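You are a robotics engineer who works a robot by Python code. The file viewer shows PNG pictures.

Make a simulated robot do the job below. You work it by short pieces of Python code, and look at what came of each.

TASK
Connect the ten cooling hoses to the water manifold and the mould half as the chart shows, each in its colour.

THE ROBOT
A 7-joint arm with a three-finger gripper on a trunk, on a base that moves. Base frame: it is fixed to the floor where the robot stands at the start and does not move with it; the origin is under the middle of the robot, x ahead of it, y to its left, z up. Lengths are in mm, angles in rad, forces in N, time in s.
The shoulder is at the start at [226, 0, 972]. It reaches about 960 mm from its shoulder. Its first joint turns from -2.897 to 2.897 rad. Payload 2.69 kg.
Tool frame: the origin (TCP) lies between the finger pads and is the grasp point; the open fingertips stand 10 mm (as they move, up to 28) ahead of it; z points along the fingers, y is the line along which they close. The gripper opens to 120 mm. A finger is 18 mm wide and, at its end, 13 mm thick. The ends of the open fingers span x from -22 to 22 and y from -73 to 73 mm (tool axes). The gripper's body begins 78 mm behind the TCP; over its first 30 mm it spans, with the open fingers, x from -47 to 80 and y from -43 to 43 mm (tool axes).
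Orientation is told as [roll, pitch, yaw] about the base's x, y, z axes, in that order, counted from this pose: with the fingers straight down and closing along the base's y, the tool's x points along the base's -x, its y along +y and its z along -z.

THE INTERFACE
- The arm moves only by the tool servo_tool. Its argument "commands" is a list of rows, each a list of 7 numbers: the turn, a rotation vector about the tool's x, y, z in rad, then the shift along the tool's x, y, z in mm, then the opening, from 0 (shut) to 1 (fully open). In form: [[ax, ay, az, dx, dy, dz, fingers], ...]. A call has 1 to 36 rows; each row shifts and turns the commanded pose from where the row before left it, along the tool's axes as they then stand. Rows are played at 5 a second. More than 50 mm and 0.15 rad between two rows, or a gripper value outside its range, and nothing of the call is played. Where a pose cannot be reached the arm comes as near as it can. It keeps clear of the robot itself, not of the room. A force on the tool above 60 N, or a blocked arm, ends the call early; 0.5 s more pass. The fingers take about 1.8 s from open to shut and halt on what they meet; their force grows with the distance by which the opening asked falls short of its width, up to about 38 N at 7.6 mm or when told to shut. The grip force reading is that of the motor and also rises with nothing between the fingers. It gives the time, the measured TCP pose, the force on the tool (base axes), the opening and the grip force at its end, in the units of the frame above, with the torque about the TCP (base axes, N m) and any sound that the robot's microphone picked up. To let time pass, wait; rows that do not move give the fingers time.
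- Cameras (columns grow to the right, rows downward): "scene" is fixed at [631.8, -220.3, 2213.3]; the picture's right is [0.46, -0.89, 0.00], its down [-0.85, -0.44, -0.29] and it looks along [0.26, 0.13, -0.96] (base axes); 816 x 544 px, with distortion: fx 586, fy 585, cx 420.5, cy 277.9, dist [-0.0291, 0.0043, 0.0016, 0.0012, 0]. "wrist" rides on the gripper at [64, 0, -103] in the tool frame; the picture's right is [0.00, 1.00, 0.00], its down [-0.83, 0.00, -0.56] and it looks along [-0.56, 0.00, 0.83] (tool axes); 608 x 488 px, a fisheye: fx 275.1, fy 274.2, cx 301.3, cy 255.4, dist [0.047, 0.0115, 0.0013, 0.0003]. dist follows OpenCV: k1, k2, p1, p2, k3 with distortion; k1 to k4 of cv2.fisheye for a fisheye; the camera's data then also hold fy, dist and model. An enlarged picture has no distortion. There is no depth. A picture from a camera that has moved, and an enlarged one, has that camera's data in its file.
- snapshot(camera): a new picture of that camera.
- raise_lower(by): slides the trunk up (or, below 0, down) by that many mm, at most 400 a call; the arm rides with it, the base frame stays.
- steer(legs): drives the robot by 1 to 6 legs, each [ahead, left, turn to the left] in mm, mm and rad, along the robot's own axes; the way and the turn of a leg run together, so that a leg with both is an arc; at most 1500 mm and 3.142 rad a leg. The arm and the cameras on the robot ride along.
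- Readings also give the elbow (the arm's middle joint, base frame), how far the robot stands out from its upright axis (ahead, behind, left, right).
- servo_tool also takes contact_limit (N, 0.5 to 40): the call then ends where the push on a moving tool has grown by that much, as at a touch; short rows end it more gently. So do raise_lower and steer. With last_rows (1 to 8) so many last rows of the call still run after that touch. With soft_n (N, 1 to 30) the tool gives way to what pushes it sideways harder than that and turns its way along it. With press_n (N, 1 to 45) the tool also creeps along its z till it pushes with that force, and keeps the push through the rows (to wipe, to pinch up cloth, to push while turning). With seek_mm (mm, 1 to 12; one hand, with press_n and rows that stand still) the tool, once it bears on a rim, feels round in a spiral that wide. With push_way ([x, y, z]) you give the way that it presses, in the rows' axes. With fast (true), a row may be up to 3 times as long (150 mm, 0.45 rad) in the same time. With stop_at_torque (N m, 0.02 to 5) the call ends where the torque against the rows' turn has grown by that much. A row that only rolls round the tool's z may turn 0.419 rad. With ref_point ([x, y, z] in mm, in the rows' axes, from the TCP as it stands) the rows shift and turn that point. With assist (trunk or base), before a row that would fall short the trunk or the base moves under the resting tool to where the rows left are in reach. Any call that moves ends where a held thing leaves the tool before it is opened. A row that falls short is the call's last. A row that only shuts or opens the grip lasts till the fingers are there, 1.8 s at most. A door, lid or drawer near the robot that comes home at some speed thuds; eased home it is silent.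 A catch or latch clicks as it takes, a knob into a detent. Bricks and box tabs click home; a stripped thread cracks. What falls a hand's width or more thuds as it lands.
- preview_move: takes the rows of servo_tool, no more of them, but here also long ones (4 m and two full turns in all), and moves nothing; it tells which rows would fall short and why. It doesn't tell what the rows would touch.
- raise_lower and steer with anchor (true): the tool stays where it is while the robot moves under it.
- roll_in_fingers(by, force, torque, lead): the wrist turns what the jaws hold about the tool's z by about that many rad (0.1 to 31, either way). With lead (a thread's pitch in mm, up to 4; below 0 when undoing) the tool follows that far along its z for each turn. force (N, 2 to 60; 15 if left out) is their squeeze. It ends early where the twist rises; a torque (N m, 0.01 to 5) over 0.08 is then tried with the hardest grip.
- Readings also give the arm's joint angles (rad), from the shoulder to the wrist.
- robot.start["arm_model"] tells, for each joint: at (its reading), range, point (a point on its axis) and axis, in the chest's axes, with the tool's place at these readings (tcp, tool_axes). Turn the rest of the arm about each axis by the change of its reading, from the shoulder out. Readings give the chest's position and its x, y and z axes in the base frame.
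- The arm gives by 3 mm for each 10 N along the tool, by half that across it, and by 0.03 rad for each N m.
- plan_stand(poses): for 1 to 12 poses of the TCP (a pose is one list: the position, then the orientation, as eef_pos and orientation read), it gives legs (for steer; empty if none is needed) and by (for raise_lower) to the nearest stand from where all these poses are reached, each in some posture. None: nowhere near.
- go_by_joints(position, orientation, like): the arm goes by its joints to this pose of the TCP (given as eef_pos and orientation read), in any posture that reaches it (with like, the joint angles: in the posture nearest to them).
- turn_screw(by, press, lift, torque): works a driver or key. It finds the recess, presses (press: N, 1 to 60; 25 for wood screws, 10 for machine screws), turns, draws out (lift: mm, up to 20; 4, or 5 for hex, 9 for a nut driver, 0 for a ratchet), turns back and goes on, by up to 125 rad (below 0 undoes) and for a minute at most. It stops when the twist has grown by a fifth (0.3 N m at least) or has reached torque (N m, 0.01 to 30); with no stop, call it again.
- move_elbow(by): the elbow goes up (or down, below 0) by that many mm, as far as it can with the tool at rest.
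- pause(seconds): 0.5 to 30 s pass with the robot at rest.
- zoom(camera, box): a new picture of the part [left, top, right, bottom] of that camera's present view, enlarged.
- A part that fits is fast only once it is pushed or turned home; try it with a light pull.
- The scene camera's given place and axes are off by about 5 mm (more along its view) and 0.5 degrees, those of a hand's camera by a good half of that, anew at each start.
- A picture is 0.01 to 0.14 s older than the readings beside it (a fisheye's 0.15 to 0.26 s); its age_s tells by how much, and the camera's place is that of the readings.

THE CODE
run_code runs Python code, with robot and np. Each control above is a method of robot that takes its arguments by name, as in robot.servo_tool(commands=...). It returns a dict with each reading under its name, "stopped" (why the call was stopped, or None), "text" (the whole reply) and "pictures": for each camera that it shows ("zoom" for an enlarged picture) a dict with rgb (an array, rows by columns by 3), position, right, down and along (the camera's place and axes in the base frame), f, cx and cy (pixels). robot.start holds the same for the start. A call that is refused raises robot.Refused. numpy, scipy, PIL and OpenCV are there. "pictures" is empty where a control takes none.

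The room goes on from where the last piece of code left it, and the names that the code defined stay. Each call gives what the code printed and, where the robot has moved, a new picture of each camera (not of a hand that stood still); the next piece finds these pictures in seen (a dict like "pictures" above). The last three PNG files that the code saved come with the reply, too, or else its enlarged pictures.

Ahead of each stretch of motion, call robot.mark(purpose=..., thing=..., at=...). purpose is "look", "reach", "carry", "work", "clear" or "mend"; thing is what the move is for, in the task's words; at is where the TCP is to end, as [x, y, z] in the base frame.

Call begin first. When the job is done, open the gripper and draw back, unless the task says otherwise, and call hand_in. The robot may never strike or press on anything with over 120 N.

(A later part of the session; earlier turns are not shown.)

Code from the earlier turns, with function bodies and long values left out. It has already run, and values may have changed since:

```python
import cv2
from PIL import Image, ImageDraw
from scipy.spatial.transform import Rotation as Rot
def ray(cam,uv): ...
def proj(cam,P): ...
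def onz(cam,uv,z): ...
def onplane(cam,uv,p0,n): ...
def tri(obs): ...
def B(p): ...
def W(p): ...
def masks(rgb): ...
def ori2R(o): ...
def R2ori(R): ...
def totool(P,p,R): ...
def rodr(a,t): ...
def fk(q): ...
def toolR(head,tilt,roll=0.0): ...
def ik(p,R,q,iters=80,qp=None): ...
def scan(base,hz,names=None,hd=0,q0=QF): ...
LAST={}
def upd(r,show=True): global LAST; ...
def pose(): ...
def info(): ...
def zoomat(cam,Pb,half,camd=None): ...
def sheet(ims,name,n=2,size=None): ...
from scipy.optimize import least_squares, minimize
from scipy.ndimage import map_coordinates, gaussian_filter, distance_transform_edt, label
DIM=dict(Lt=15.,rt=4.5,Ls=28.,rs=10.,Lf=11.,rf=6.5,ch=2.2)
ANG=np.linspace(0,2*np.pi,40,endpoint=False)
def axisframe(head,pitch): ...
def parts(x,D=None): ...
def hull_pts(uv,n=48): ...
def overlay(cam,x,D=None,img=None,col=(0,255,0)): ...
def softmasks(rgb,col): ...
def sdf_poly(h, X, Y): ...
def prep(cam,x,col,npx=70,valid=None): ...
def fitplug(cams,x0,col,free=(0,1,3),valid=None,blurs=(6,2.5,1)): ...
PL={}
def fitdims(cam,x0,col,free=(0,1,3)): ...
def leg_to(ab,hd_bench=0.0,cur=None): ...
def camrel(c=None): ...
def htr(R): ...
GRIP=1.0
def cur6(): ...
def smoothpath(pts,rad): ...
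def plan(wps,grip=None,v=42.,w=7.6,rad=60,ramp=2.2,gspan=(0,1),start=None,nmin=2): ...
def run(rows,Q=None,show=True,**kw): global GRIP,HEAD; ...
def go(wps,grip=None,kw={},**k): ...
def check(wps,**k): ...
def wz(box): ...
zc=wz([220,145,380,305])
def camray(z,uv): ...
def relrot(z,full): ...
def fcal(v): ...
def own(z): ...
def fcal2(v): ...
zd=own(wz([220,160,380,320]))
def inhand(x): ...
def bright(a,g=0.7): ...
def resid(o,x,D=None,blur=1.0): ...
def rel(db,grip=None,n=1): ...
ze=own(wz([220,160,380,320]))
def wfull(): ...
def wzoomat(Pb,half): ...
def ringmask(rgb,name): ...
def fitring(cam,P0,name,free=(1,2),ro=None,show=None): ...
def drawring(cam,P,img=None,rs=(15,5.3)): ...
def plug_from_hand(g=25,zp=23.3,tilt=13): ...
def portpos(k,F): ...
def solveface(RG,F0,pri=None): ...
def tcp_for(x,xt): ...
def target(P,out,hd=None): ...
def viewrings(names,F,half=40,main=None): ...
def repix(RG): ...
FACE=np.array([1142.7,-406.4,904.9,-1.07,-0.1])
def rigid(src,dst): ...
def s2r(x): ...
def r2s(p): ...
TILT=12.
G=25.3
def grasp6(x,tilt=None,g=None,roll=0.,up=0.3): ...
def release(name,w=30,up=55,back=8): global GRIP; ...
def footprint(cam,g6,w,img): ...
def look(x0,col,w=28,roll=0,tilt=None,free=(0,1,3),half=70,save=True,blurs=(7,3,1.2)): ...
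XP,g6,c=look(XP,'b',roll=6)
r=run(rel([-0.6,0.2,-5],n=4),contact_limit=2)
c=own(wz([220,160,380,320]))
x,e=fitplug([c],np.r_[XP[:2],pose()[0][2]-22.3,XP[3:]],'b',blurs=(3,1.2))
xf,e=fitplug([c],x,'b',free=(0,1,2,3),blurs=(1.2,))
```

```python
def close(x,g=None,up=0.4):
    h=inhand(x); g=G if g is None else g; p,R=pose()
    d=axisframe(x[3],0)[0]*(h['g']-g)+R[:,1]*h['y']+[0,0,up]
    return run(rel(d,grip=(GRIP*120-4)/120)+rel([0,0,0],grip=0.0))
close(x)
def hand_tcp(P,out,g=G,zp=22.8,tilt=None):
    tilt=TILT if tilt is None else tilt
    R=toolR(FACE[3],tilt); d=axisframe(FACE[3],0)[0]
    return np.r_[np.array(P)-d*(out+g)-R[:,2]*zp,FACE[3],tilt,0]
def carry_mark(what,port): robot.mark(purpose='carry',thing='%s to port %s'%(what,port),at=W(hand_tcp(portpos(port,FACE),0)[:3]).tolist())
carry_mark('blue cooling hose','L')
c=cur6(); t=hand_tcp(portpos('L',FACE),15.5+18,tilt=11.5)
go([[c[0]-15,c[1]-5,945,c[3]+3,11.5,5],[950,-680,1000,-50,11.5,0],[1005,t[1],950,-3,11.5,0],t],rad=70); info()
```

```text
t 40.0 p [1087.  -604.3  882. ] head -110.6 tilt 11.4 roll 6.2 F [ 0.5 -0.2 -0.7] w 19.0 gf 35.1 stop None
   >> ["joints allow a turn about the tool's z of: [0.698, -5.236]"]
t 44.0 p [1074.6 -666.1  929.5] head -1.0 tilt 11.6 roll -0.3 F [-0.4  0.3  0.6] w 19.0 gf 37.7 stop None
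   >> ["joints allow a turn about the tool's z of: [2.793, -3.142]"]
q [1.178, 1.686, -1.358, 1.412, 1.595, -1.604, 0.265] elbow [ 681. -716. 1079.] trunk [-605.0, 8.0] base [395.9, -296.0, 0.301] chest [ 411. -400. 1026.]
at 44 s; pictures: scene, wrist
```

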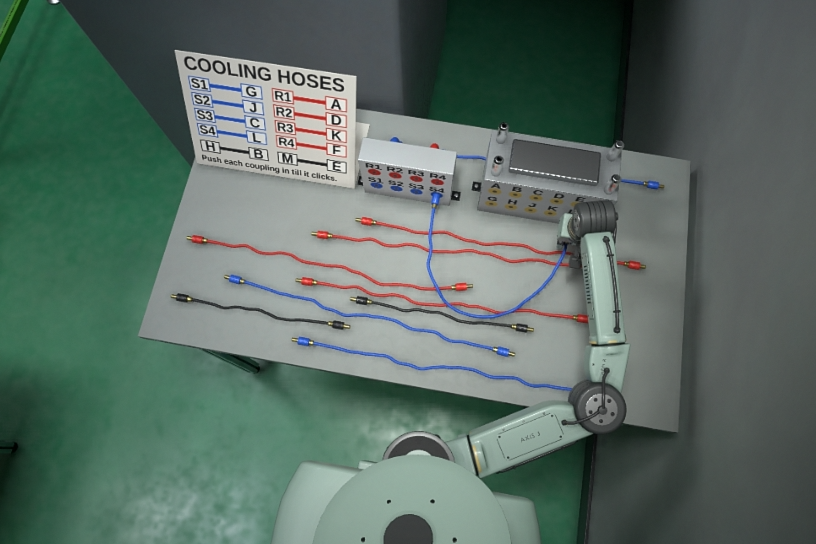

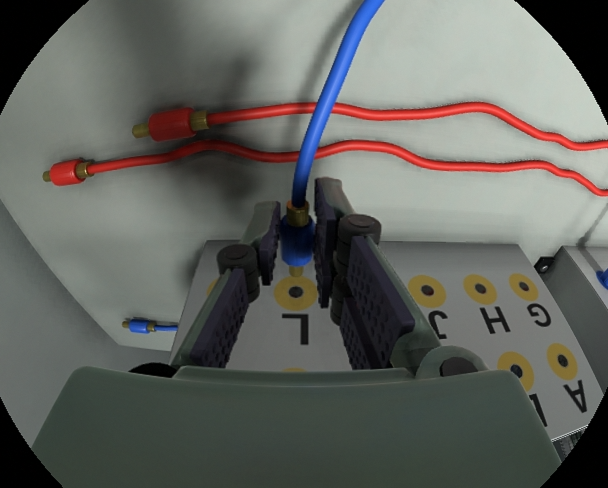

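```python
def sil_samples(cam,x,n=60):
    """visible silhouette samples: 3D points fixed in the plug frame + image normals"""
    ps=parts(x); uvs=[proj(cam,W(P)) for P in ps]; idx=[cv2.convexHull(u.astype(np.float32),returnPoints=False).ravel() for u in uvs]; hs=[u[i] for u,i in zip(uvs,idx)]
    d,e1,e2=axisframe(x[3],x[4]); c=np.array(x[:3]); A=np.stack([d,e1,e2],1); s=(B(cam['position'])-c)@d
    ring=lambda s,r: c+d*s+r*(np.cos(ANG)[:,None]*e1+np.sin(ANG)[:,None]*e2)
    hose=hull_pts(proj(cam,W(np.r_[ring(-DIM['Ls']-DIM['Lf'],4.2),ring(-DIM['Ls']-DIM['Lf']-25,7)])))
    L=[];N=[]
    for j in range(3):
        P=ps[j][idx[j]];h=hs[j]; seg=np.linalg.norm(np.roll(h,-1,0)-h,axis=1); cs=np.r_[0,np.cumsum(seg)]; m=[n,2*n,n][j]
        t=(np.arange(m)+0.5)/m*cs[-1]; k=np.searchsorted(cs,t)-1; f=((t-cs[k])/np.maximum(seg[k],1e-9))[:,None]; k2=(k+1)%len(h)
        Q=P[k]*(1-f)+P[k2]*f; u=h[k]*(1-f)+h[k2]*f; e=h[k2]-h[k]; e/=np.linalg.norm(e,axis=1)[:,None]; nn=np.c_[-e[:,1],e[:,0]]
        ins=lambda hh: sdf_poly(hh,u[:,0],u[:,1])>-1
        if j==0: vis=np.ones(m,bool) if s>0 else ~ins(hs[1])
        elif j==1: vis=~ins(hs[0]) if s>0 else (~ins(hs[2])&~ins(hose) if s<-DIM['Ls'] else np.ones(m,bool))
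        else: vis=~ins(hose)&(np.ones(m,bool) if s<-DIM['Ls'] else ~ins(hs[1]))
        L.append((Q[vis]-c)@A);N.append(nn[vis])
    return np.vstack(L),np.vstack(N)
def edgefit(cam,x0,free=(0,1,3),sigs=(0.6,0.3,0.18),prior=None):
    x=np.array(x0,float); free=list(free)
    ppm=np.linalg.norm(proj(cam,W(x[:3]+axisframe(x[3],0)[1]))-proj(cam,W(x[:3])))
    img=np.sqrt(cam['rgb'].astype(float)+4)
    for sg in sigs:
        sp=max(sg*ppm,0.9)
        gx=gaussian_filter(img,(sp,sp,0),order=(0,1,0))*sp; gy=gaussian_filter(img,(sp,sp,0),order=(1,0,0))*sp
        Lc,N=sil_samples(cam,x)
        def score(v):
            y=x.copy(); y[free]+=v; A=np.stack(axisframe(y[3],y[4]),1); uv=proj(cam,W(y[:3]+Lc@A.T)); cc=[uv[:,1],uv[:,0]]
            g=np.stack([map_coordinates(gx[...,k],cc,order=1)*N[:,0]+map_coordinates(gy[...,k],cc,order=1)*N[:,1] for k in range(3)],1)
            return -np.tanh(np.linalg.norm(g,axis=1)/0.9).mean()
        st=np.array([0.5,0.5,0.8,1.0,1.5])[free]*sg/0.5
        r=minimize(score,np.zeros(len(free)),method='Nelder-Mead',options=dict(initial_simplex=np.r_[np.zeros((1,len(free))),np.diag(st)],xatol=0.02,fatol=1e-4))
        x[free]+=r.x
    return x,-r.fun
for cc,x0 in [(own(zc),[1073.6,61.3,860.3,92.75,0]),(own(zd),[1073.6,60.2,862.3,92.7,0]),(own(ze),[1074.5,57.8,863.1,92.8,0]),(c if isinstance(c,dict) else own(zd),None)][:3]:
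    print(*edgefit(cc,x0,free=(0,1,2,3)),*edgefit(cc,x0,free=(0,1,2,3,4)))
def seeport(port,others,zp=22.8,tilt=None,g=G):
    tilt=TILT if tilt is None else tilt
    c=own(wz([220,180,380,340]))
    rg=viewrings([port]+others,FACE,main=(port,c))
    Fn,res=solveface(rg,FACE,pri=np.array([5,5,5,0.3,0.2])); print('face',Fn,'res %.2f'%np.sqrt(np.mean(res**2)))
    cp=B(c['position']); Pm=rg[port][1] if port in rg else portpos(port,Fn); P=cp+(Pm-cp)*(portpos(port,Fn)[0]-cp[0])/(Pm[0]-cp[0])
    x0=plug_from_hand(g,zp,tilt); x,s=edgefit(c,x0,free=(0,1,3),sigs=(1.0,0.5,0.25)); print('plug',x,'%.2f'%s,inhand(x))
    xf,sf=edgefit(c,x,free=(0,1,2,3,4),sigs=(0.25,)); print('free',xf,'%.2f'%sf,inhand(xf))
    print('port',P,'port-plug',P-x[:3])
    Image.fromarray(drawring(c,P,overlay(c,x,img=bright(c['rgb'])))).resize((900,900),Image.BICUBIC).save('c.png')
    return P,x,Fn,c
_ih=inhand
def inhand(x): return {k:float(v) for k,v in _ih(x).items()}
P,x,Fn,cv=seeport('L',['J','H','G','A','B'],tilt=11.5)
```

```text
[1073.56   61.34  860.15   92.69    0.  ] 0.7759491298306317 [1073.57   61.55  859.93   92.66    0.57] 0.7754944360084769
[1073.57   60.91  861.68   92.73    0.  ] 0.8175644862062137 [1073.57   60.89  861.71   92.76    0.67] 0.8194277414152712
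[1074.52   59.62  861.43   92.78    0.  ] 0.8398778963500696 [1074.51   59.82  861.28   92.78    0.46] 0.8404063298343546
   L [1137.82 -668.94  909.17] r 14.75 111
   J [1139.62 -575.33  908.9 ] r 14.68 106
   H [1140.51 -528.52  908.72] r 14.60 120
   G [1141.41 -481.65  908.53] r 14.59 120
   A [1141.41 -481.14  976.79] r 14.51 120
   B [1140.51 -528.2   977.1 ] r 14.66 81
face [1146.1  -408.02  905.68   -1.03   -0.18] res 0.52
plug [1104.62 -667.48  907.2    -2.65    0.07] 0.67 {'g': 25.4, 'y': -0.0, 'zp': 22.8, 'tilt': 11.5, 'yaw': -1.6, 'yfront': -0.7}
free [1103.9  -667.43  908.     -2.57    0.25] 0.69 {'g': 24.9, 'y': -0.0, 'zp': 22.1, 'tilt': 11.3, 'yaw': -1.5, 'yfront': -0.7}
port [1141.41 -669.09  906.47] port-plug [36.8  -1.62 -0.73]
at 44 s; pictures: c.png
```

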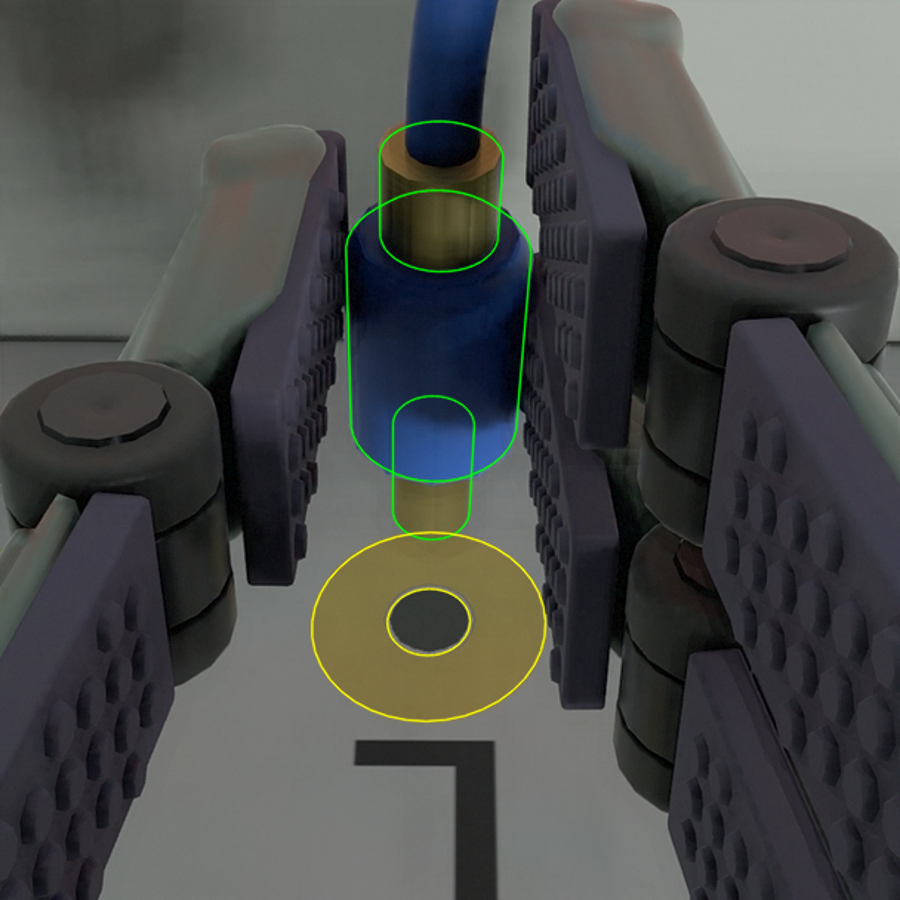

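```python
def push_in(x,P,what,over=3.0,limit=22,gap=4):
    t0=tcp_for(x,target(P,DIM['Lt']+gap)); t1=tcp_for(x,target(P,-over))
    robot.mark(purpose='work',thing=what,at=W(tcp_for(x,target(P,0))[:3]).tolist())
    s6=cur6(); n0=max(2,int(np.ceil(np.linalg.norm((t0-s6)[:3])/4.5)))
    # lateral correction is finished early, then straight in
    Q=[]; d=axisframe(FACE[3],0)[0]; D=t0-s6; ax=np.r_[d*(D[:3]@d),0,0,0]; lat=D-ax
    for i in range(1,n0+1): Q.append(s6+ax*i/n0+lat*min(1,i/max(n0-1,1)))
    n1=9
    for i in range(1,n1+1): Q.append(t0+(t1-t0)*i/n1)
    rows=[];pp=s6[:3];Rp=toolR(*s6[3:])
    for q in Q:
        R=toolR(*q[3:]); rows.append([float(v) for v in [*Rot.from_matrix(Rp.T@R).as_rotvec(),*(Rp.T@(q[:3]-pp)),0.0]]); pp=q[:3];Rp=R
    r=run(rows,np.array(Q),contact_limit=limit)
    print('short of flush by',(tcp_for_flush(t1,over)-pose()[0]).round(1),'torque',B(r['torque']))
    return r
def tcp_for_flush(t1,over): return t1[:3]-axisframe(FACE[3],0)[0]*over
r=push_in(x,P,'push the blue coupling into L')
c=own(wz([220,180,380,340])); Image.fromarray(bright(c['rgb'])).resize((900,900),Image.BICUBIC).save('c.png')
```

```text
t 47.1 p [1110.5 -667.6  927.6] head 1.0 tilt 10.8 roll -0.1 F [-11.9   4.1  -1.7] w 19.0 gf 37.2 stop None
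   >> ["joints allow a turn about the tool's z of: [2.793, -3.142]", 'heard: snap']
short of flush by [ 1.  -1.   1.2] torque [0.08 0.29 0.13]
at 47 s; pictures: scene, wrist, c.png
```

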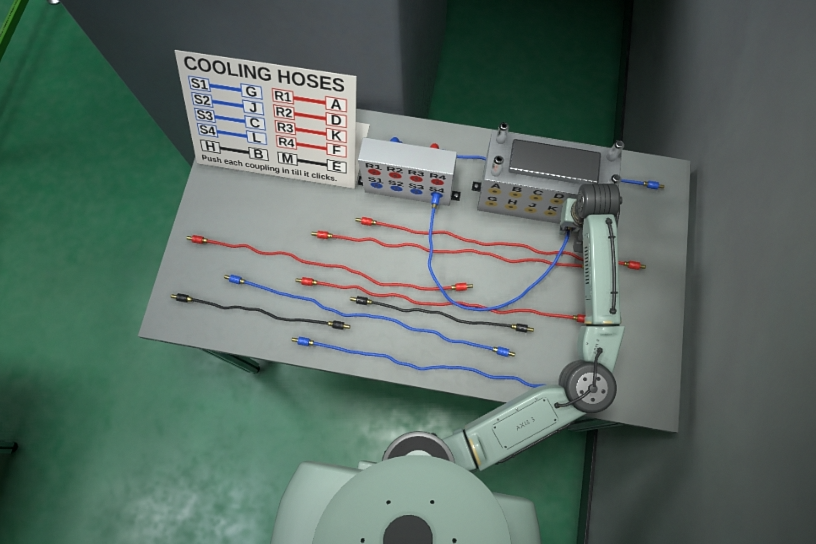

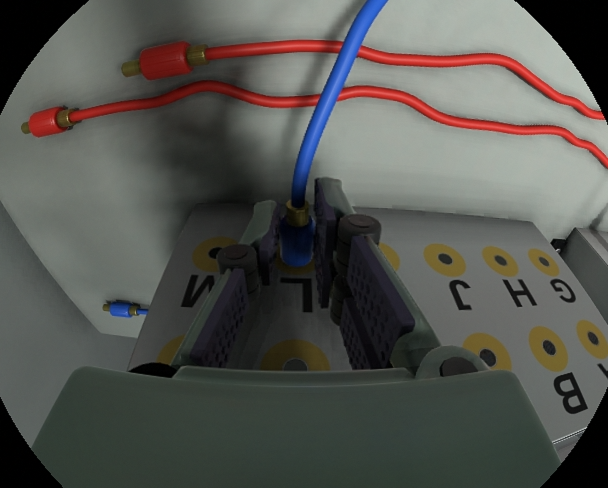

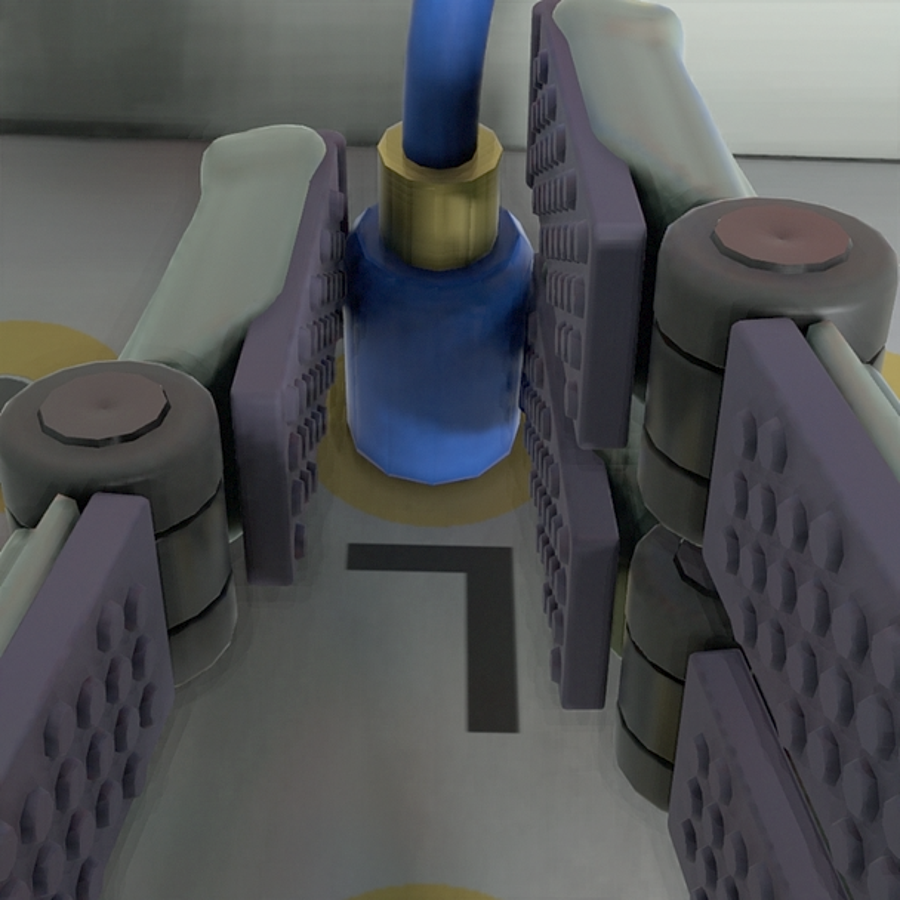

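```python
DONE=['S4','L']
def pull(what,target_n=7.0):
    d=axisframe(FACE[3],0)[0]; f0=B(LAST['wrist_force'])@d; pb=pose()[0]
    dist=float(np.clip((target_n-f0)/3.8,2,7.5))
    robot.mark(purpose='work',thing='light pull on '+what,at=LAST['eef_pos'])
    r=run(rel(-d*dist,n=2)+rel([0,0,0],n=2),show=False); f=B(r['mean force'])@d; mv=(pose()[0]-pb)@d
    ok=f>3.0 and mv>-2.8
    print('pull %.1f mm: force %.1f N, moved %.1f mm'%(dist,f,mv),'HOLDS' if ok else 'NOT SURE',r['stopped'])
    return ok
def reach(x,what,via=(),roll=0,tilt=None,w=30,h=45,**k):
    g6=grasp6(x,roll=roll,tilt=tilt); robot.mark(purpose='reach',thing=what,at=W(g6[:3]).tolist())
    pre=g6+[0,0,h,0,0,0]; k.setdefault('rad',70)
    rows,Q=plan(list(via)+[pre],grip=w/120,**k); pv=robot.preview_move(commands=rows[:36])['text']
    if 'every row is in reach' not in pv: print('PREVIEW',pv); return False
    run(rows,Q); info(); return True
if pull('the blue coupling in L'):
    release('blue coupling in L')
    XP=s2r(PL['b2R']+[0,1,0,0,0]); print(XP)
    if reach(XP,'second blue cooling hose, right coupling',via=[[960,-620,1020,-40,12,0],[820,-545,990,-90,12,0]]):
        XP,g6,c=look(XP,'b',w=30)
```

```text
pull 5.0 mm: force 1.4 N, moved -1.5 mm NOT SURE None
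at 48 s; pictures: scene, wrist
```

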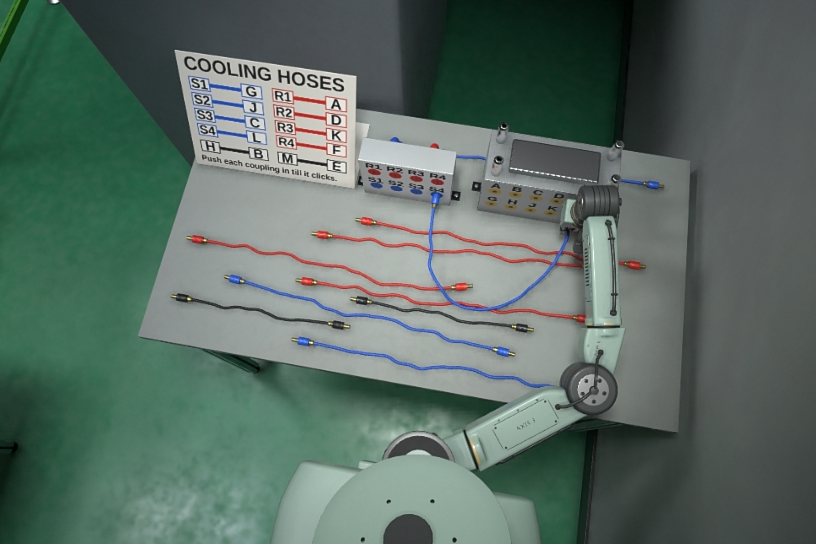

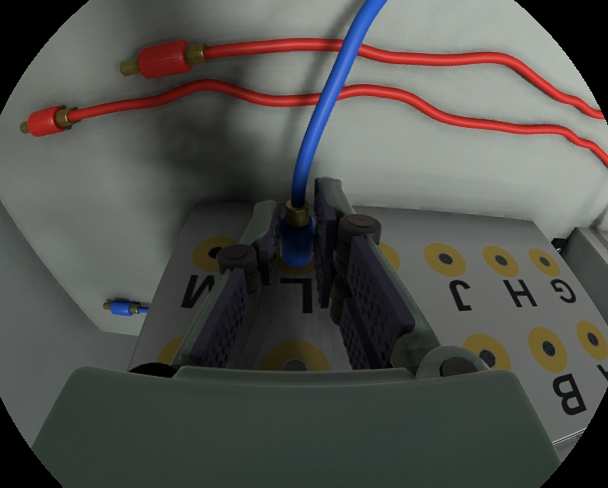

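```python
def pull(what,target_n=7.5,k=2.9):
    d=axisframe(FACE[3],0)[0]; f0=B(LAST.get('mean force',LAST['wrist_force']))@d; pb=pose()[0]
    dist=float(np.clip((target_n-f0)/k,2,9))
    robot.mark(purpose='work',thing='light pull on '+what,at=LAST['eef_pos'])
    r=run(rel(-d*dist,n=2)+rel([0,0,0],n=2),show=False); f=B(r['mean force'])@d; mv=(pose()[0]-pb)@d
    ok=f>3.5 and mv>-3.2
    print('pull %.1f mm: force %.1f N, moved %.1f mm'%(dist,f,mv),'HOLDS' if ok else 'NOT SURE',r['stopped'],[l for l in r['text'].split('\n') if 'heard' in l])
    return ok
if pull('the blue coupling in L'):
    release('blue coupling in L')
    XP=s2r(PL['b2R']+[0,1,0,0,0]); print(XP)
    if reach(XP,'second blue cooling hose, right coupling',via=[[960,-620,1020,-40,12,0],[820,-545,990,-90,12,0]]):
        XP,g6,c=look(XP,'b',w=30)
```

```text
pull 2.1 mm: force 7.7 N, moved -0.2 mm HOLDS None []
t 50.8 p [1098.4 -669.3  983.6] head 0.9 tilt 11.5 roll -0.3 F [-0.5 -1.2  0. ] w 29.5 gf 0.1 stop None
   >> ["joints allow a turn about the tool's z of: [2.793, -3.142]"]
[ 793.05 -562.93  861.6   -96.71    0.  ]
t 54.4 p [ 798.  -531.4  928.3] head -96.9 tilt 12.1 roll 0.1 F [-0.6 -1.2 -0.7] w 29.5 gf 0.0 stop None
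   >> ["joints allow a turn about the tool's z of: [0.175, -5.585]"]
q [1.574, 1.93, -1.257, 2.391, 1.922, -1.684, 2.548] elbow [ 542. -735. 1163.] trunk [-604.0, 9.0] base [395.9, -296.0, 0.301] chest [ 412. -401. 1027.]
plug [ 793.9  -561.65  861.6   -96.74    0.  ] 0.036 | all free [ 793.48 -564.62  857.57  -96.74    1.1 ] 0.023 | vs guess [ 0.85  1.28  0.   -0.03  0.  ]
at 54 s; pictures: scene, wrist, c.png
```

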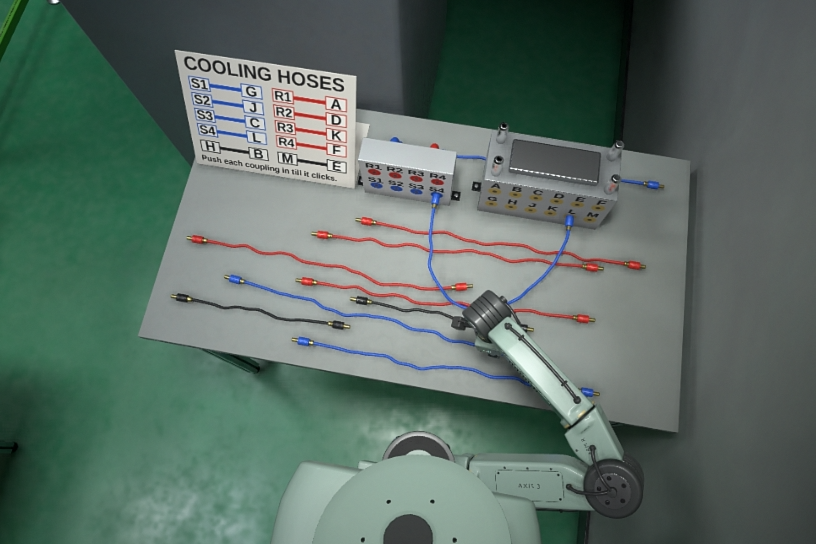

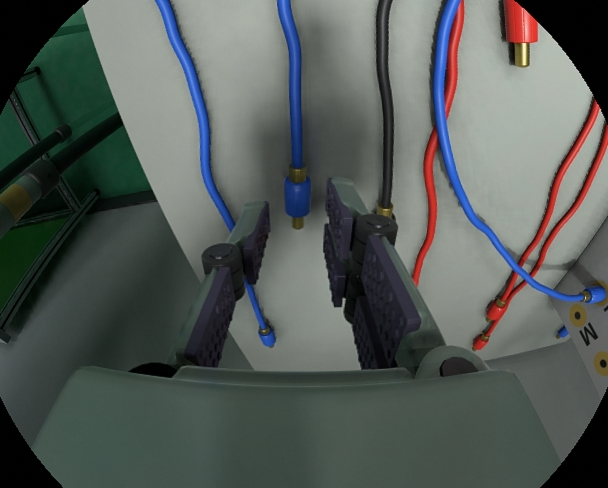

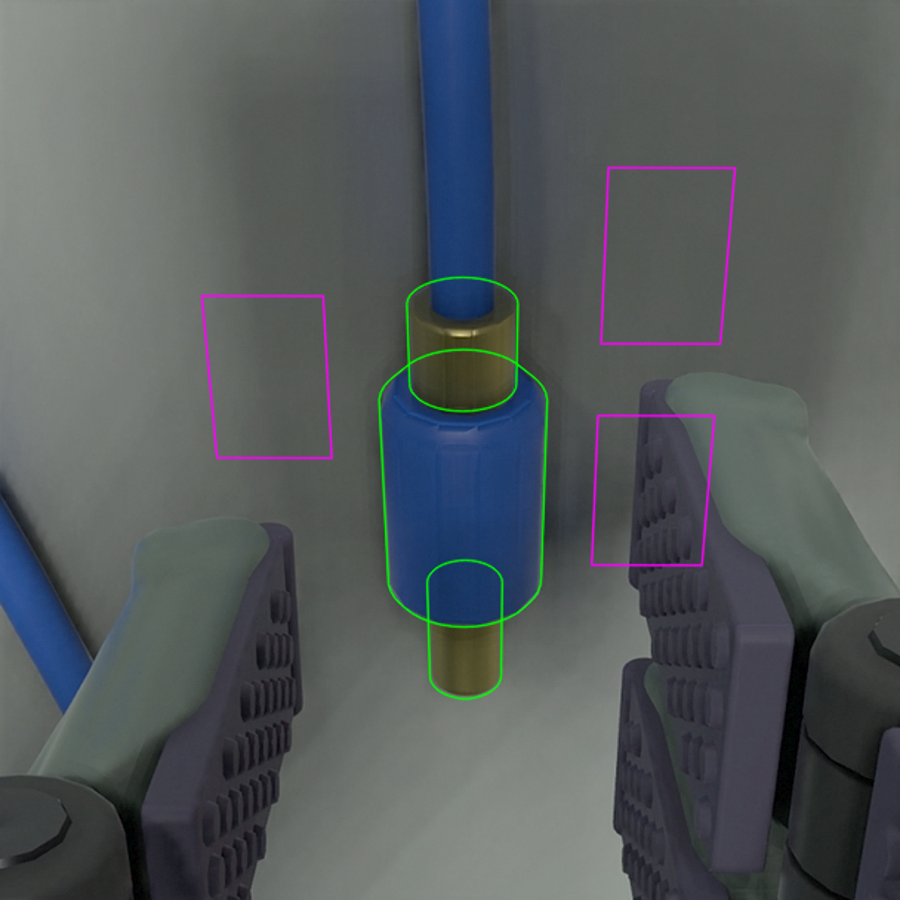

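```python
ZA=860.6
def rows_from(Q,grip):
    s6=cur6(); rows=[];pp=s6[:3];Rp=toolR(*s6[3:])
    for q in Q:
        R=toolR(*q[3:]); rows.append([float(v) for v in [*Rot.from_matrix(Rp.T@R).as_rotvec(),*(Rp.T@(q[:3]-pp)),grip]]); pp=q[:3];Rp=R
    return rows
def descend(g6,below=3.2,limit=2.5,grip=None):
    s6=cur6(); H=s6[2]-g6[2]; hs=[H]
    while hs[-1]>-below+1e-6: hs.append(max(hs[-1]-(4.9 if hs[-1]>9 else 3 if hs[-1]>4 else 1.4),-below))
    Q=[]
    for h in hs[1:]:
        f=np.clip((H-h)/max(H-22,5),0,1); f=f*f*(3-2*f); q=s6+(g6-s6)*f; q[2]=g6[2]+h; Q.append(q)
    r=run(rows_from(Q,GRIP if grip is None else grip),np.array(Q),show=False,contact_limit=limit)
    dz=pose()[0][2]-g6[2]; print('descend: dz %.1f'%dz,'touch' if r['stopped'] else 'no touch',B(r['wrist_force']).round(1)); return dz,r
def pick(x,col,roll=0,tilt=None,onbench=True):
    g6=grasp6(x,roll=roll,tilt=tilt,up=0); dz,r=descend(g6)
    c=own(wz([220,160,380,320])); x0=np.array(x); 
    if onbench and r['stopped'] and dz<3: x0[2]+=dz
    y,s=edgefit(c,x0,sigs=(1.2,0.6,0.25)); yf,sf=edgefit(c,y,free=(0,1,2,3),sigs=(0.3,)); h=inhand(y); print('at grasp',y,'%.2f'%s,h,'free z',yf[2].round(1))
    Image.fromarray(overlay(c,y,img=bright(c['rgb']))).resize((700,700),Image.BICUBIC).save('g.png')
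    if dz>3 or abs(h['g']-G)>5 or abs(h['y'])>4 or s<0.45: print('NOT CLOSED'); return None
    r=close(y)
    if not 16.5<r['gripper_width']<21: print('ODD WIDTH'); return None
    return h
def look(x0,col,w=30,roll=0,tilt=None,free=(0,1,3),half=70,blurs=(7,3)):
    c=wzoomat(np.array(x0[:3])-axisframe(x0[3],0)[0]*15,half)
    x=np.array(x0,float)
    if col!='k': x,e=fitplug([c],x,col,free=free,blurs=blurs)
    x,s=edgefit(c,x,free=free,sigs=(2.0,1.0,0.5,0.25) if col=='k' else (0.6,0.25)); xf,sf=edgefit(c,x,free=(0,1,2,3,4),sigs=(0.4,0.2))
    print('plug',x,'%.2f'%s,'| all free',xf,'%.2f'%sf,'| vs guess',x-x0)
    g6=grasp6(x,roll=roll,tilt=tilt)
    Image.fromarray(footprint(c,g6,w,overlay(c,x,img=bright(c['rgb'])))).resize((900,900),Image.BICUBIC).save('c.png')
    return x,g6,c
XP[2]=860.0
XP,g6,c=look(XP,'b')
h=pick(XP,'b')
if h:
    carry_mark('second blue cooling hose','J')
    c=cur6(); t=hand_tcp(portpos('J',FACE)+[2,-1,1],15.5+18)
    go([[c[0]+5,c[1],990,c[3]+8,12,0],[930,-590,1060,-40,12,0],[1030,t[1],985,-3,12,0],t],rad=90)
    P,x,Fn,cv=seeport('J',['G','A','M','F'],tilt=h['tilt'])
```

```text
plug [ 793.74 -562.8   860.    -96.73    0.  ] 0.71 | all free [ 793.69 -564.22  857.93  -96.49   -0.02] 0.71 | vs guess [-0.16 -1.14  0.    0.01  0.  ]
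descend: dz -0.6 touch [-0.   0.2  0. ]
at grasp [ 794.01 -564.78  859.42  -96.53    0.  ] 0.83 {'g': 27.3, 'y': 0.8, 'zp': 22.7, 'tilt': 11.5, 'yaw': 0.3, 'yfront': 0.9} free z 860.5
t 58.7 p [ 796.7 -534.2  882.4] head -96.8 tilt 11.5 roll -0.1 F [0.1 0.2 0.1] w 18.9 gf 35.4 stop None
   >> ["joints allow a turn about the tool's z of: [0.349, -5.585]"]
t 62.6 p [1078.2 -572.1  927.4] head -1.2 tilt 12.1 roll -0.2 F [-0.1  0.8 -0.9] w 18.9 gf 38.0 stop None
   >> ["joints allow a turn about the tool's z of: [2.443, -3.491]"]
   J [1139.62 -573.42  905.18] r 14.96 90
   G [1141.41 -478.33  905.1 ] r 14.93 120
   A [1141.41 -475.12  968.28] r 14.36 39
   M [1136.93 -716.28  905.35] r 15.16 120
   F [1136.93 -716.44  974.88] r 15.13 83
face [1145.13 -406.9   898.41   -1.53   -1.26] res 5.97
plug [1108.52 -573.3   905.4    -1.81    0.65] 0.69 {'g': 25.6, 'y': -0.2, 'zp': 22.8, 'tilt': 11.5, 'yaw': -0.5, 'yfront': -0.4}
free [1108.52 -573.3   905.52   -1.85    1.03] 0.69 {'g': 25.5, 'y': -0.2, 'zp': 22.9, 'tilt': 11.1, 'yaw': -0.6, 'yfront': -0.4}
port [1140.72 -573.46  904.34] port-plug [32.2  -0.16 -1.06]
at 63 s; pictures: scene, wrist, g.png, c.png
```

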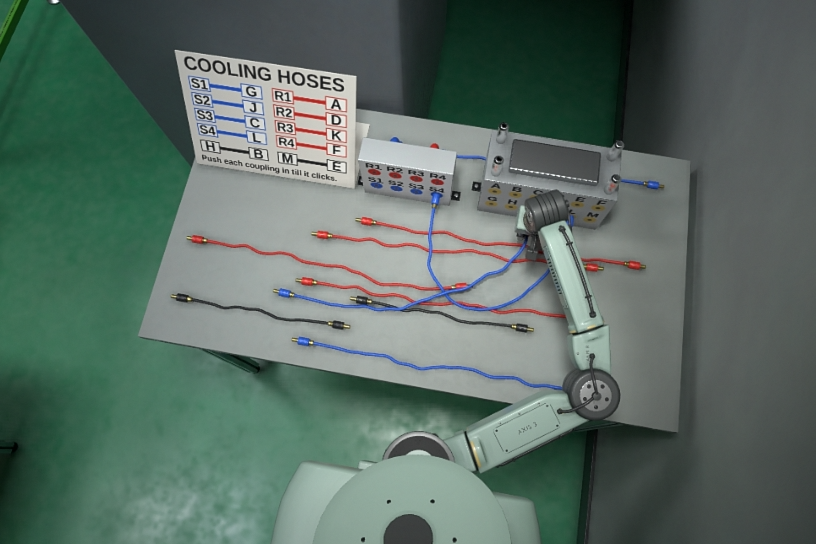

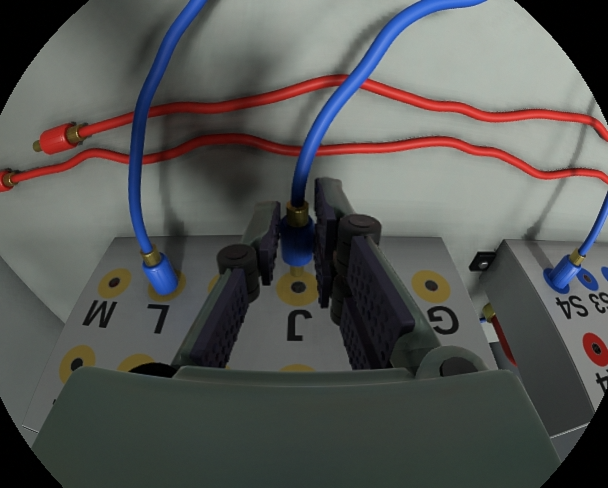

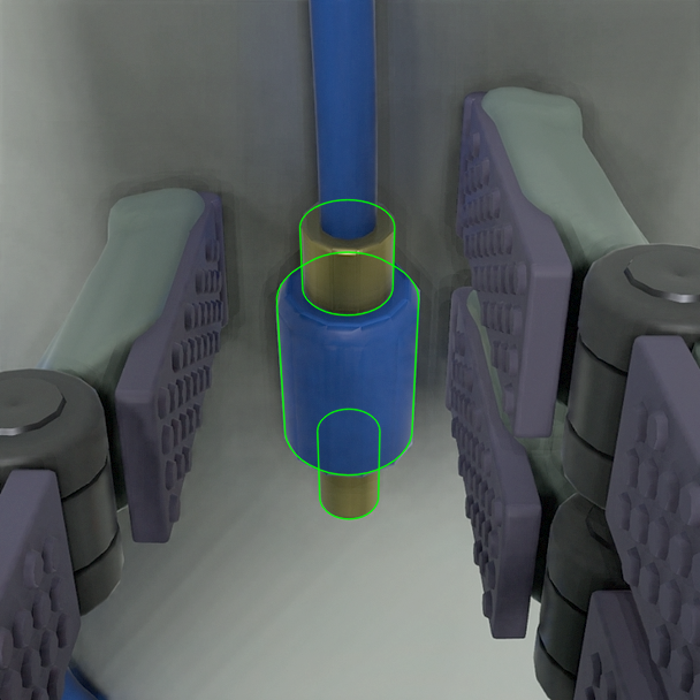

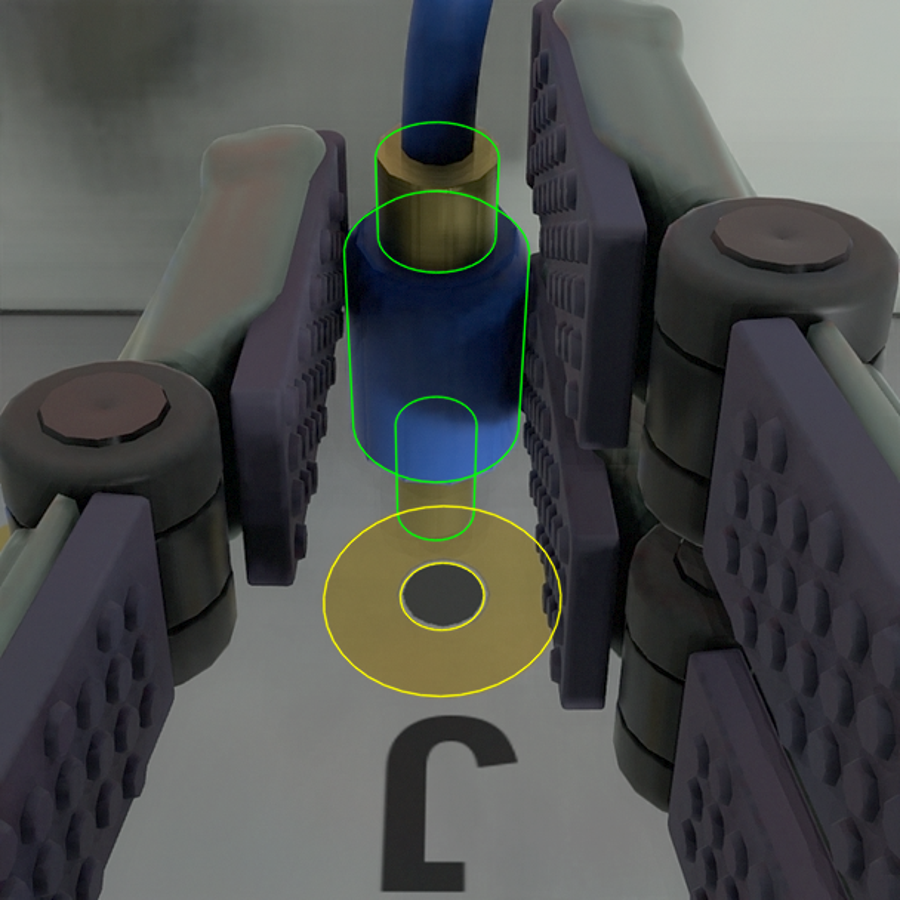

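```python
def viewrings(names,F,half=40,main=None,quiet=False):
    RG={}; s=''
    for k in names:
        P0=portpos(k,F); c=main[1] if (main and k==main[0]) else wzoomat(P0,half)
        try: P,rr,n=fitring(c,P0,k)
        except Exception as ex: continue
        s+=' %s(r%.2f n%d)'%(k,rr,n)
        if n>(60 if main and k==main[0] else 75): RG[k]=(c,P,rr)
    print(s); return RG
P,x,Fn,cv=seeport('J',['G','M','F'],tilt=h['tilt'])
def finish(x,P,col,port):
    name={'b':'blue','r':'red','k':'black'}[col]
    r=push_in(x,P,'push the %s coupling into %s'%(name,port))
    if 'snap' in r['text'] or 'click' in r['text']:
        ok=pull('the %s coupling in %s'%(name,port))
    else: ok=False; print('NO SNAP')
    c=own(wz([220,180,380,340])); Image.fromarray(bright(c['rgb'])).resize((700,700),Image.BICUBIC).save('in.png')
    if ok: DONE.append(port)
    return ok
def sceneplug(uv,head,col,half=24):
    p=B(onz(seen['scene'],uv,865)); s=zoomat('scene',p,half,camd=seen['scene']); x0=np.r_[p+axisframe(head,0)[0]*13,head,0]
    if col!='k': x,e=fitplug([s],x0,col,blurs=(8,3))
    else: x=x0
    x,e=edgefit(s,x,sigs=(2.5,1.2,0.6) if col=='k' else (0.8,0.5)); Image.fromarray(overlay(s,x)).save('s.png'); print('scene plug',x,'%.2f'%e,'-> robot',s2r(x)); return s2r(x)
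ok=finish(x,P,'b','J')
```

```text
J(r14.97 n90) G(r14.93 n120) M(r15.17 n120) F(r15.13 n83)
face [1144.14 -408.29  903.92   -1.15   -0.12] res 0.23
plug [1108.51 -573.29  905.4    -1.81    0.65] 0.69 {'g': 25.5, 'y': -0.2, 'zp': 22.8, 'tilt': 11.5, 'yaw': -0.5, 'yfront': -0.4}
free [1108.46 -573.31  905.56   -1.84    0.99] 0.69 {'g': 25.5, 'y': -0.2, 'zp': 22.8, 'tilt': 11.2, 'yaw': -0.6, 'yfront': -0.5}
port [1140.83 -573.45  904.25] port-plug [32.32 -0.16 -1.15]
t 65.4 p [1110.7 -573.5  928.7] head -0.2 tilt 10.9 roll -0.2 F [-9.8  0.7  0.6] w 18.9 gf 38.0 stop None
   >> ["joints allow a turn about the tool's z of: [2.618, -3.316]", 'heard: snap']
short of flush by [ 0.1  0.8 -2.1] torque [0.   0.24 0.02]
pull 6.0 mm: force 5.0 N, moved -0.2 mm HOLDS None []
at 66 s; pictures: scene, wrist, c.png, in.png
```

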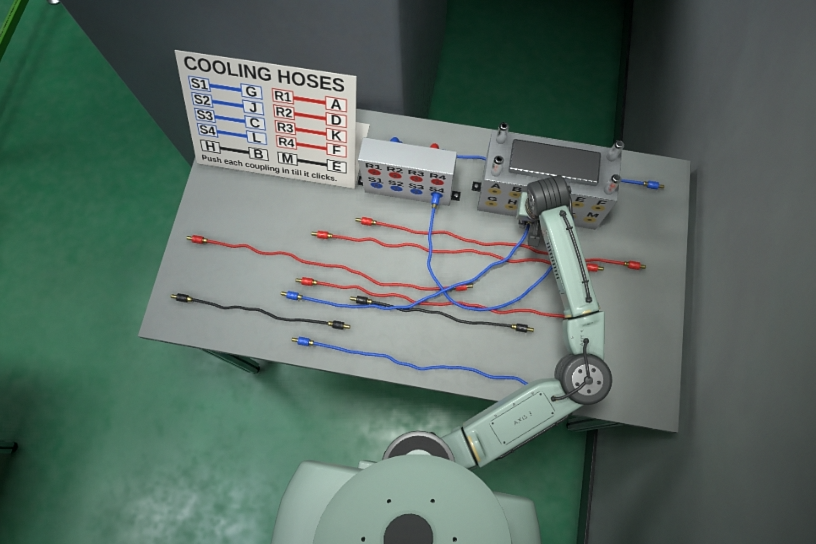

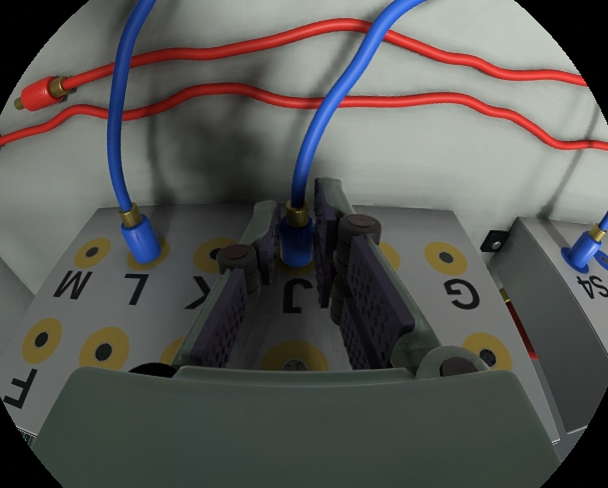

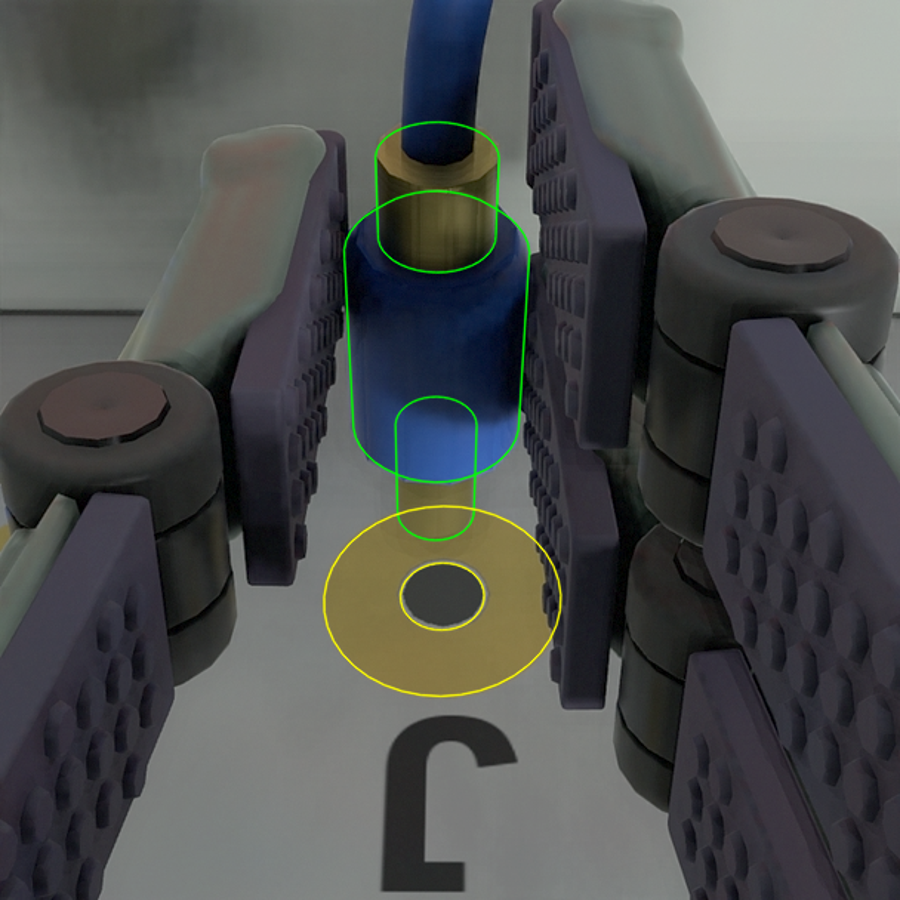

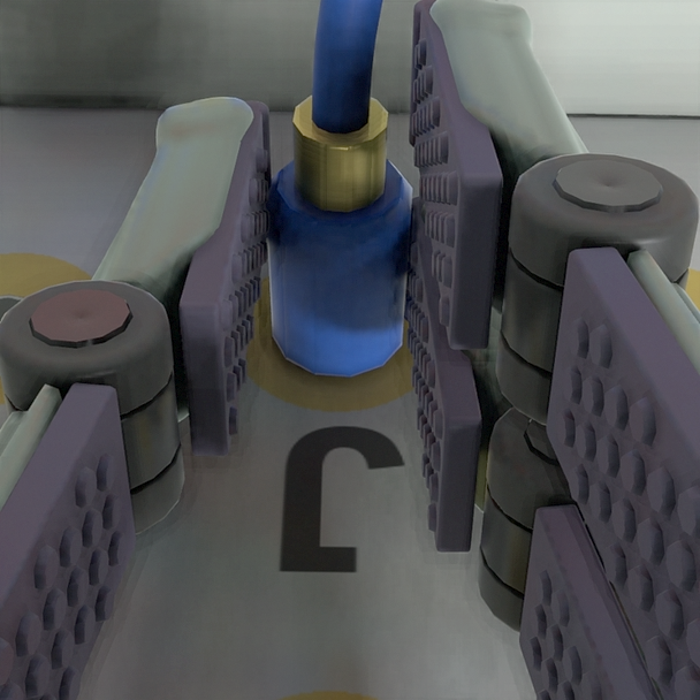

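```python
FACE=np.array([1143.6,-407.4,904.9,-0.9,-0.1])
XP=sceneplug((291,296),88,'b')
release('blue coupling in J')
if reach(XP,'second blue cooling hose, left coupling',via=[[1020,-450,1030,15,12,0],[870,-110,1000,75,12,0]],rad=110):
    XP,g6,c=look(XP,'b')
```

```text
scene plug [842.61 -23.99 865.    87.98   0.  ] 0.94 -> robot [851.84 -26.59 860.6   86.95   0.  ]
t 68.4 p [1101.2 -572.4  982.2] head -0.4 tilt 11.1 roll 0.1 F [-0.1 -0.5 -0.3] w 29.6 gf 0.1 stop None
   >> ["joints allow a turn about the tool's z of: [2.618, -3.316]"]
t 72.4 p [849.1 -56.7 927.1] head 87.0 tilt 12.1 roll -0.5 F [ 0.3 -0.7 -0.3] w 29.6 gf 0.0 stop None
   >> ["joints allow a turn about the tool's z of: [2.967, -3.142]"]
q [0.265, 1.744, -1.337, 1.941, 1.77, -1.518, 0.194] elbow [ 860. -458. 1094.] trunk [-603.0, 11.0] base [395.9, -296.0, 0.301] chest [ 411. -400. 1025.]
plug [850.57 -26.36 860.6   87.19   0.  ] 0.78 | all free [850.56 -26.23 860.55  87.19   0.42] 0.74 | vs guess [-1.27  0.23  0.    0.24  0.  ]
at 72 s; pictures: scene, wrist, s.png, c.png
```

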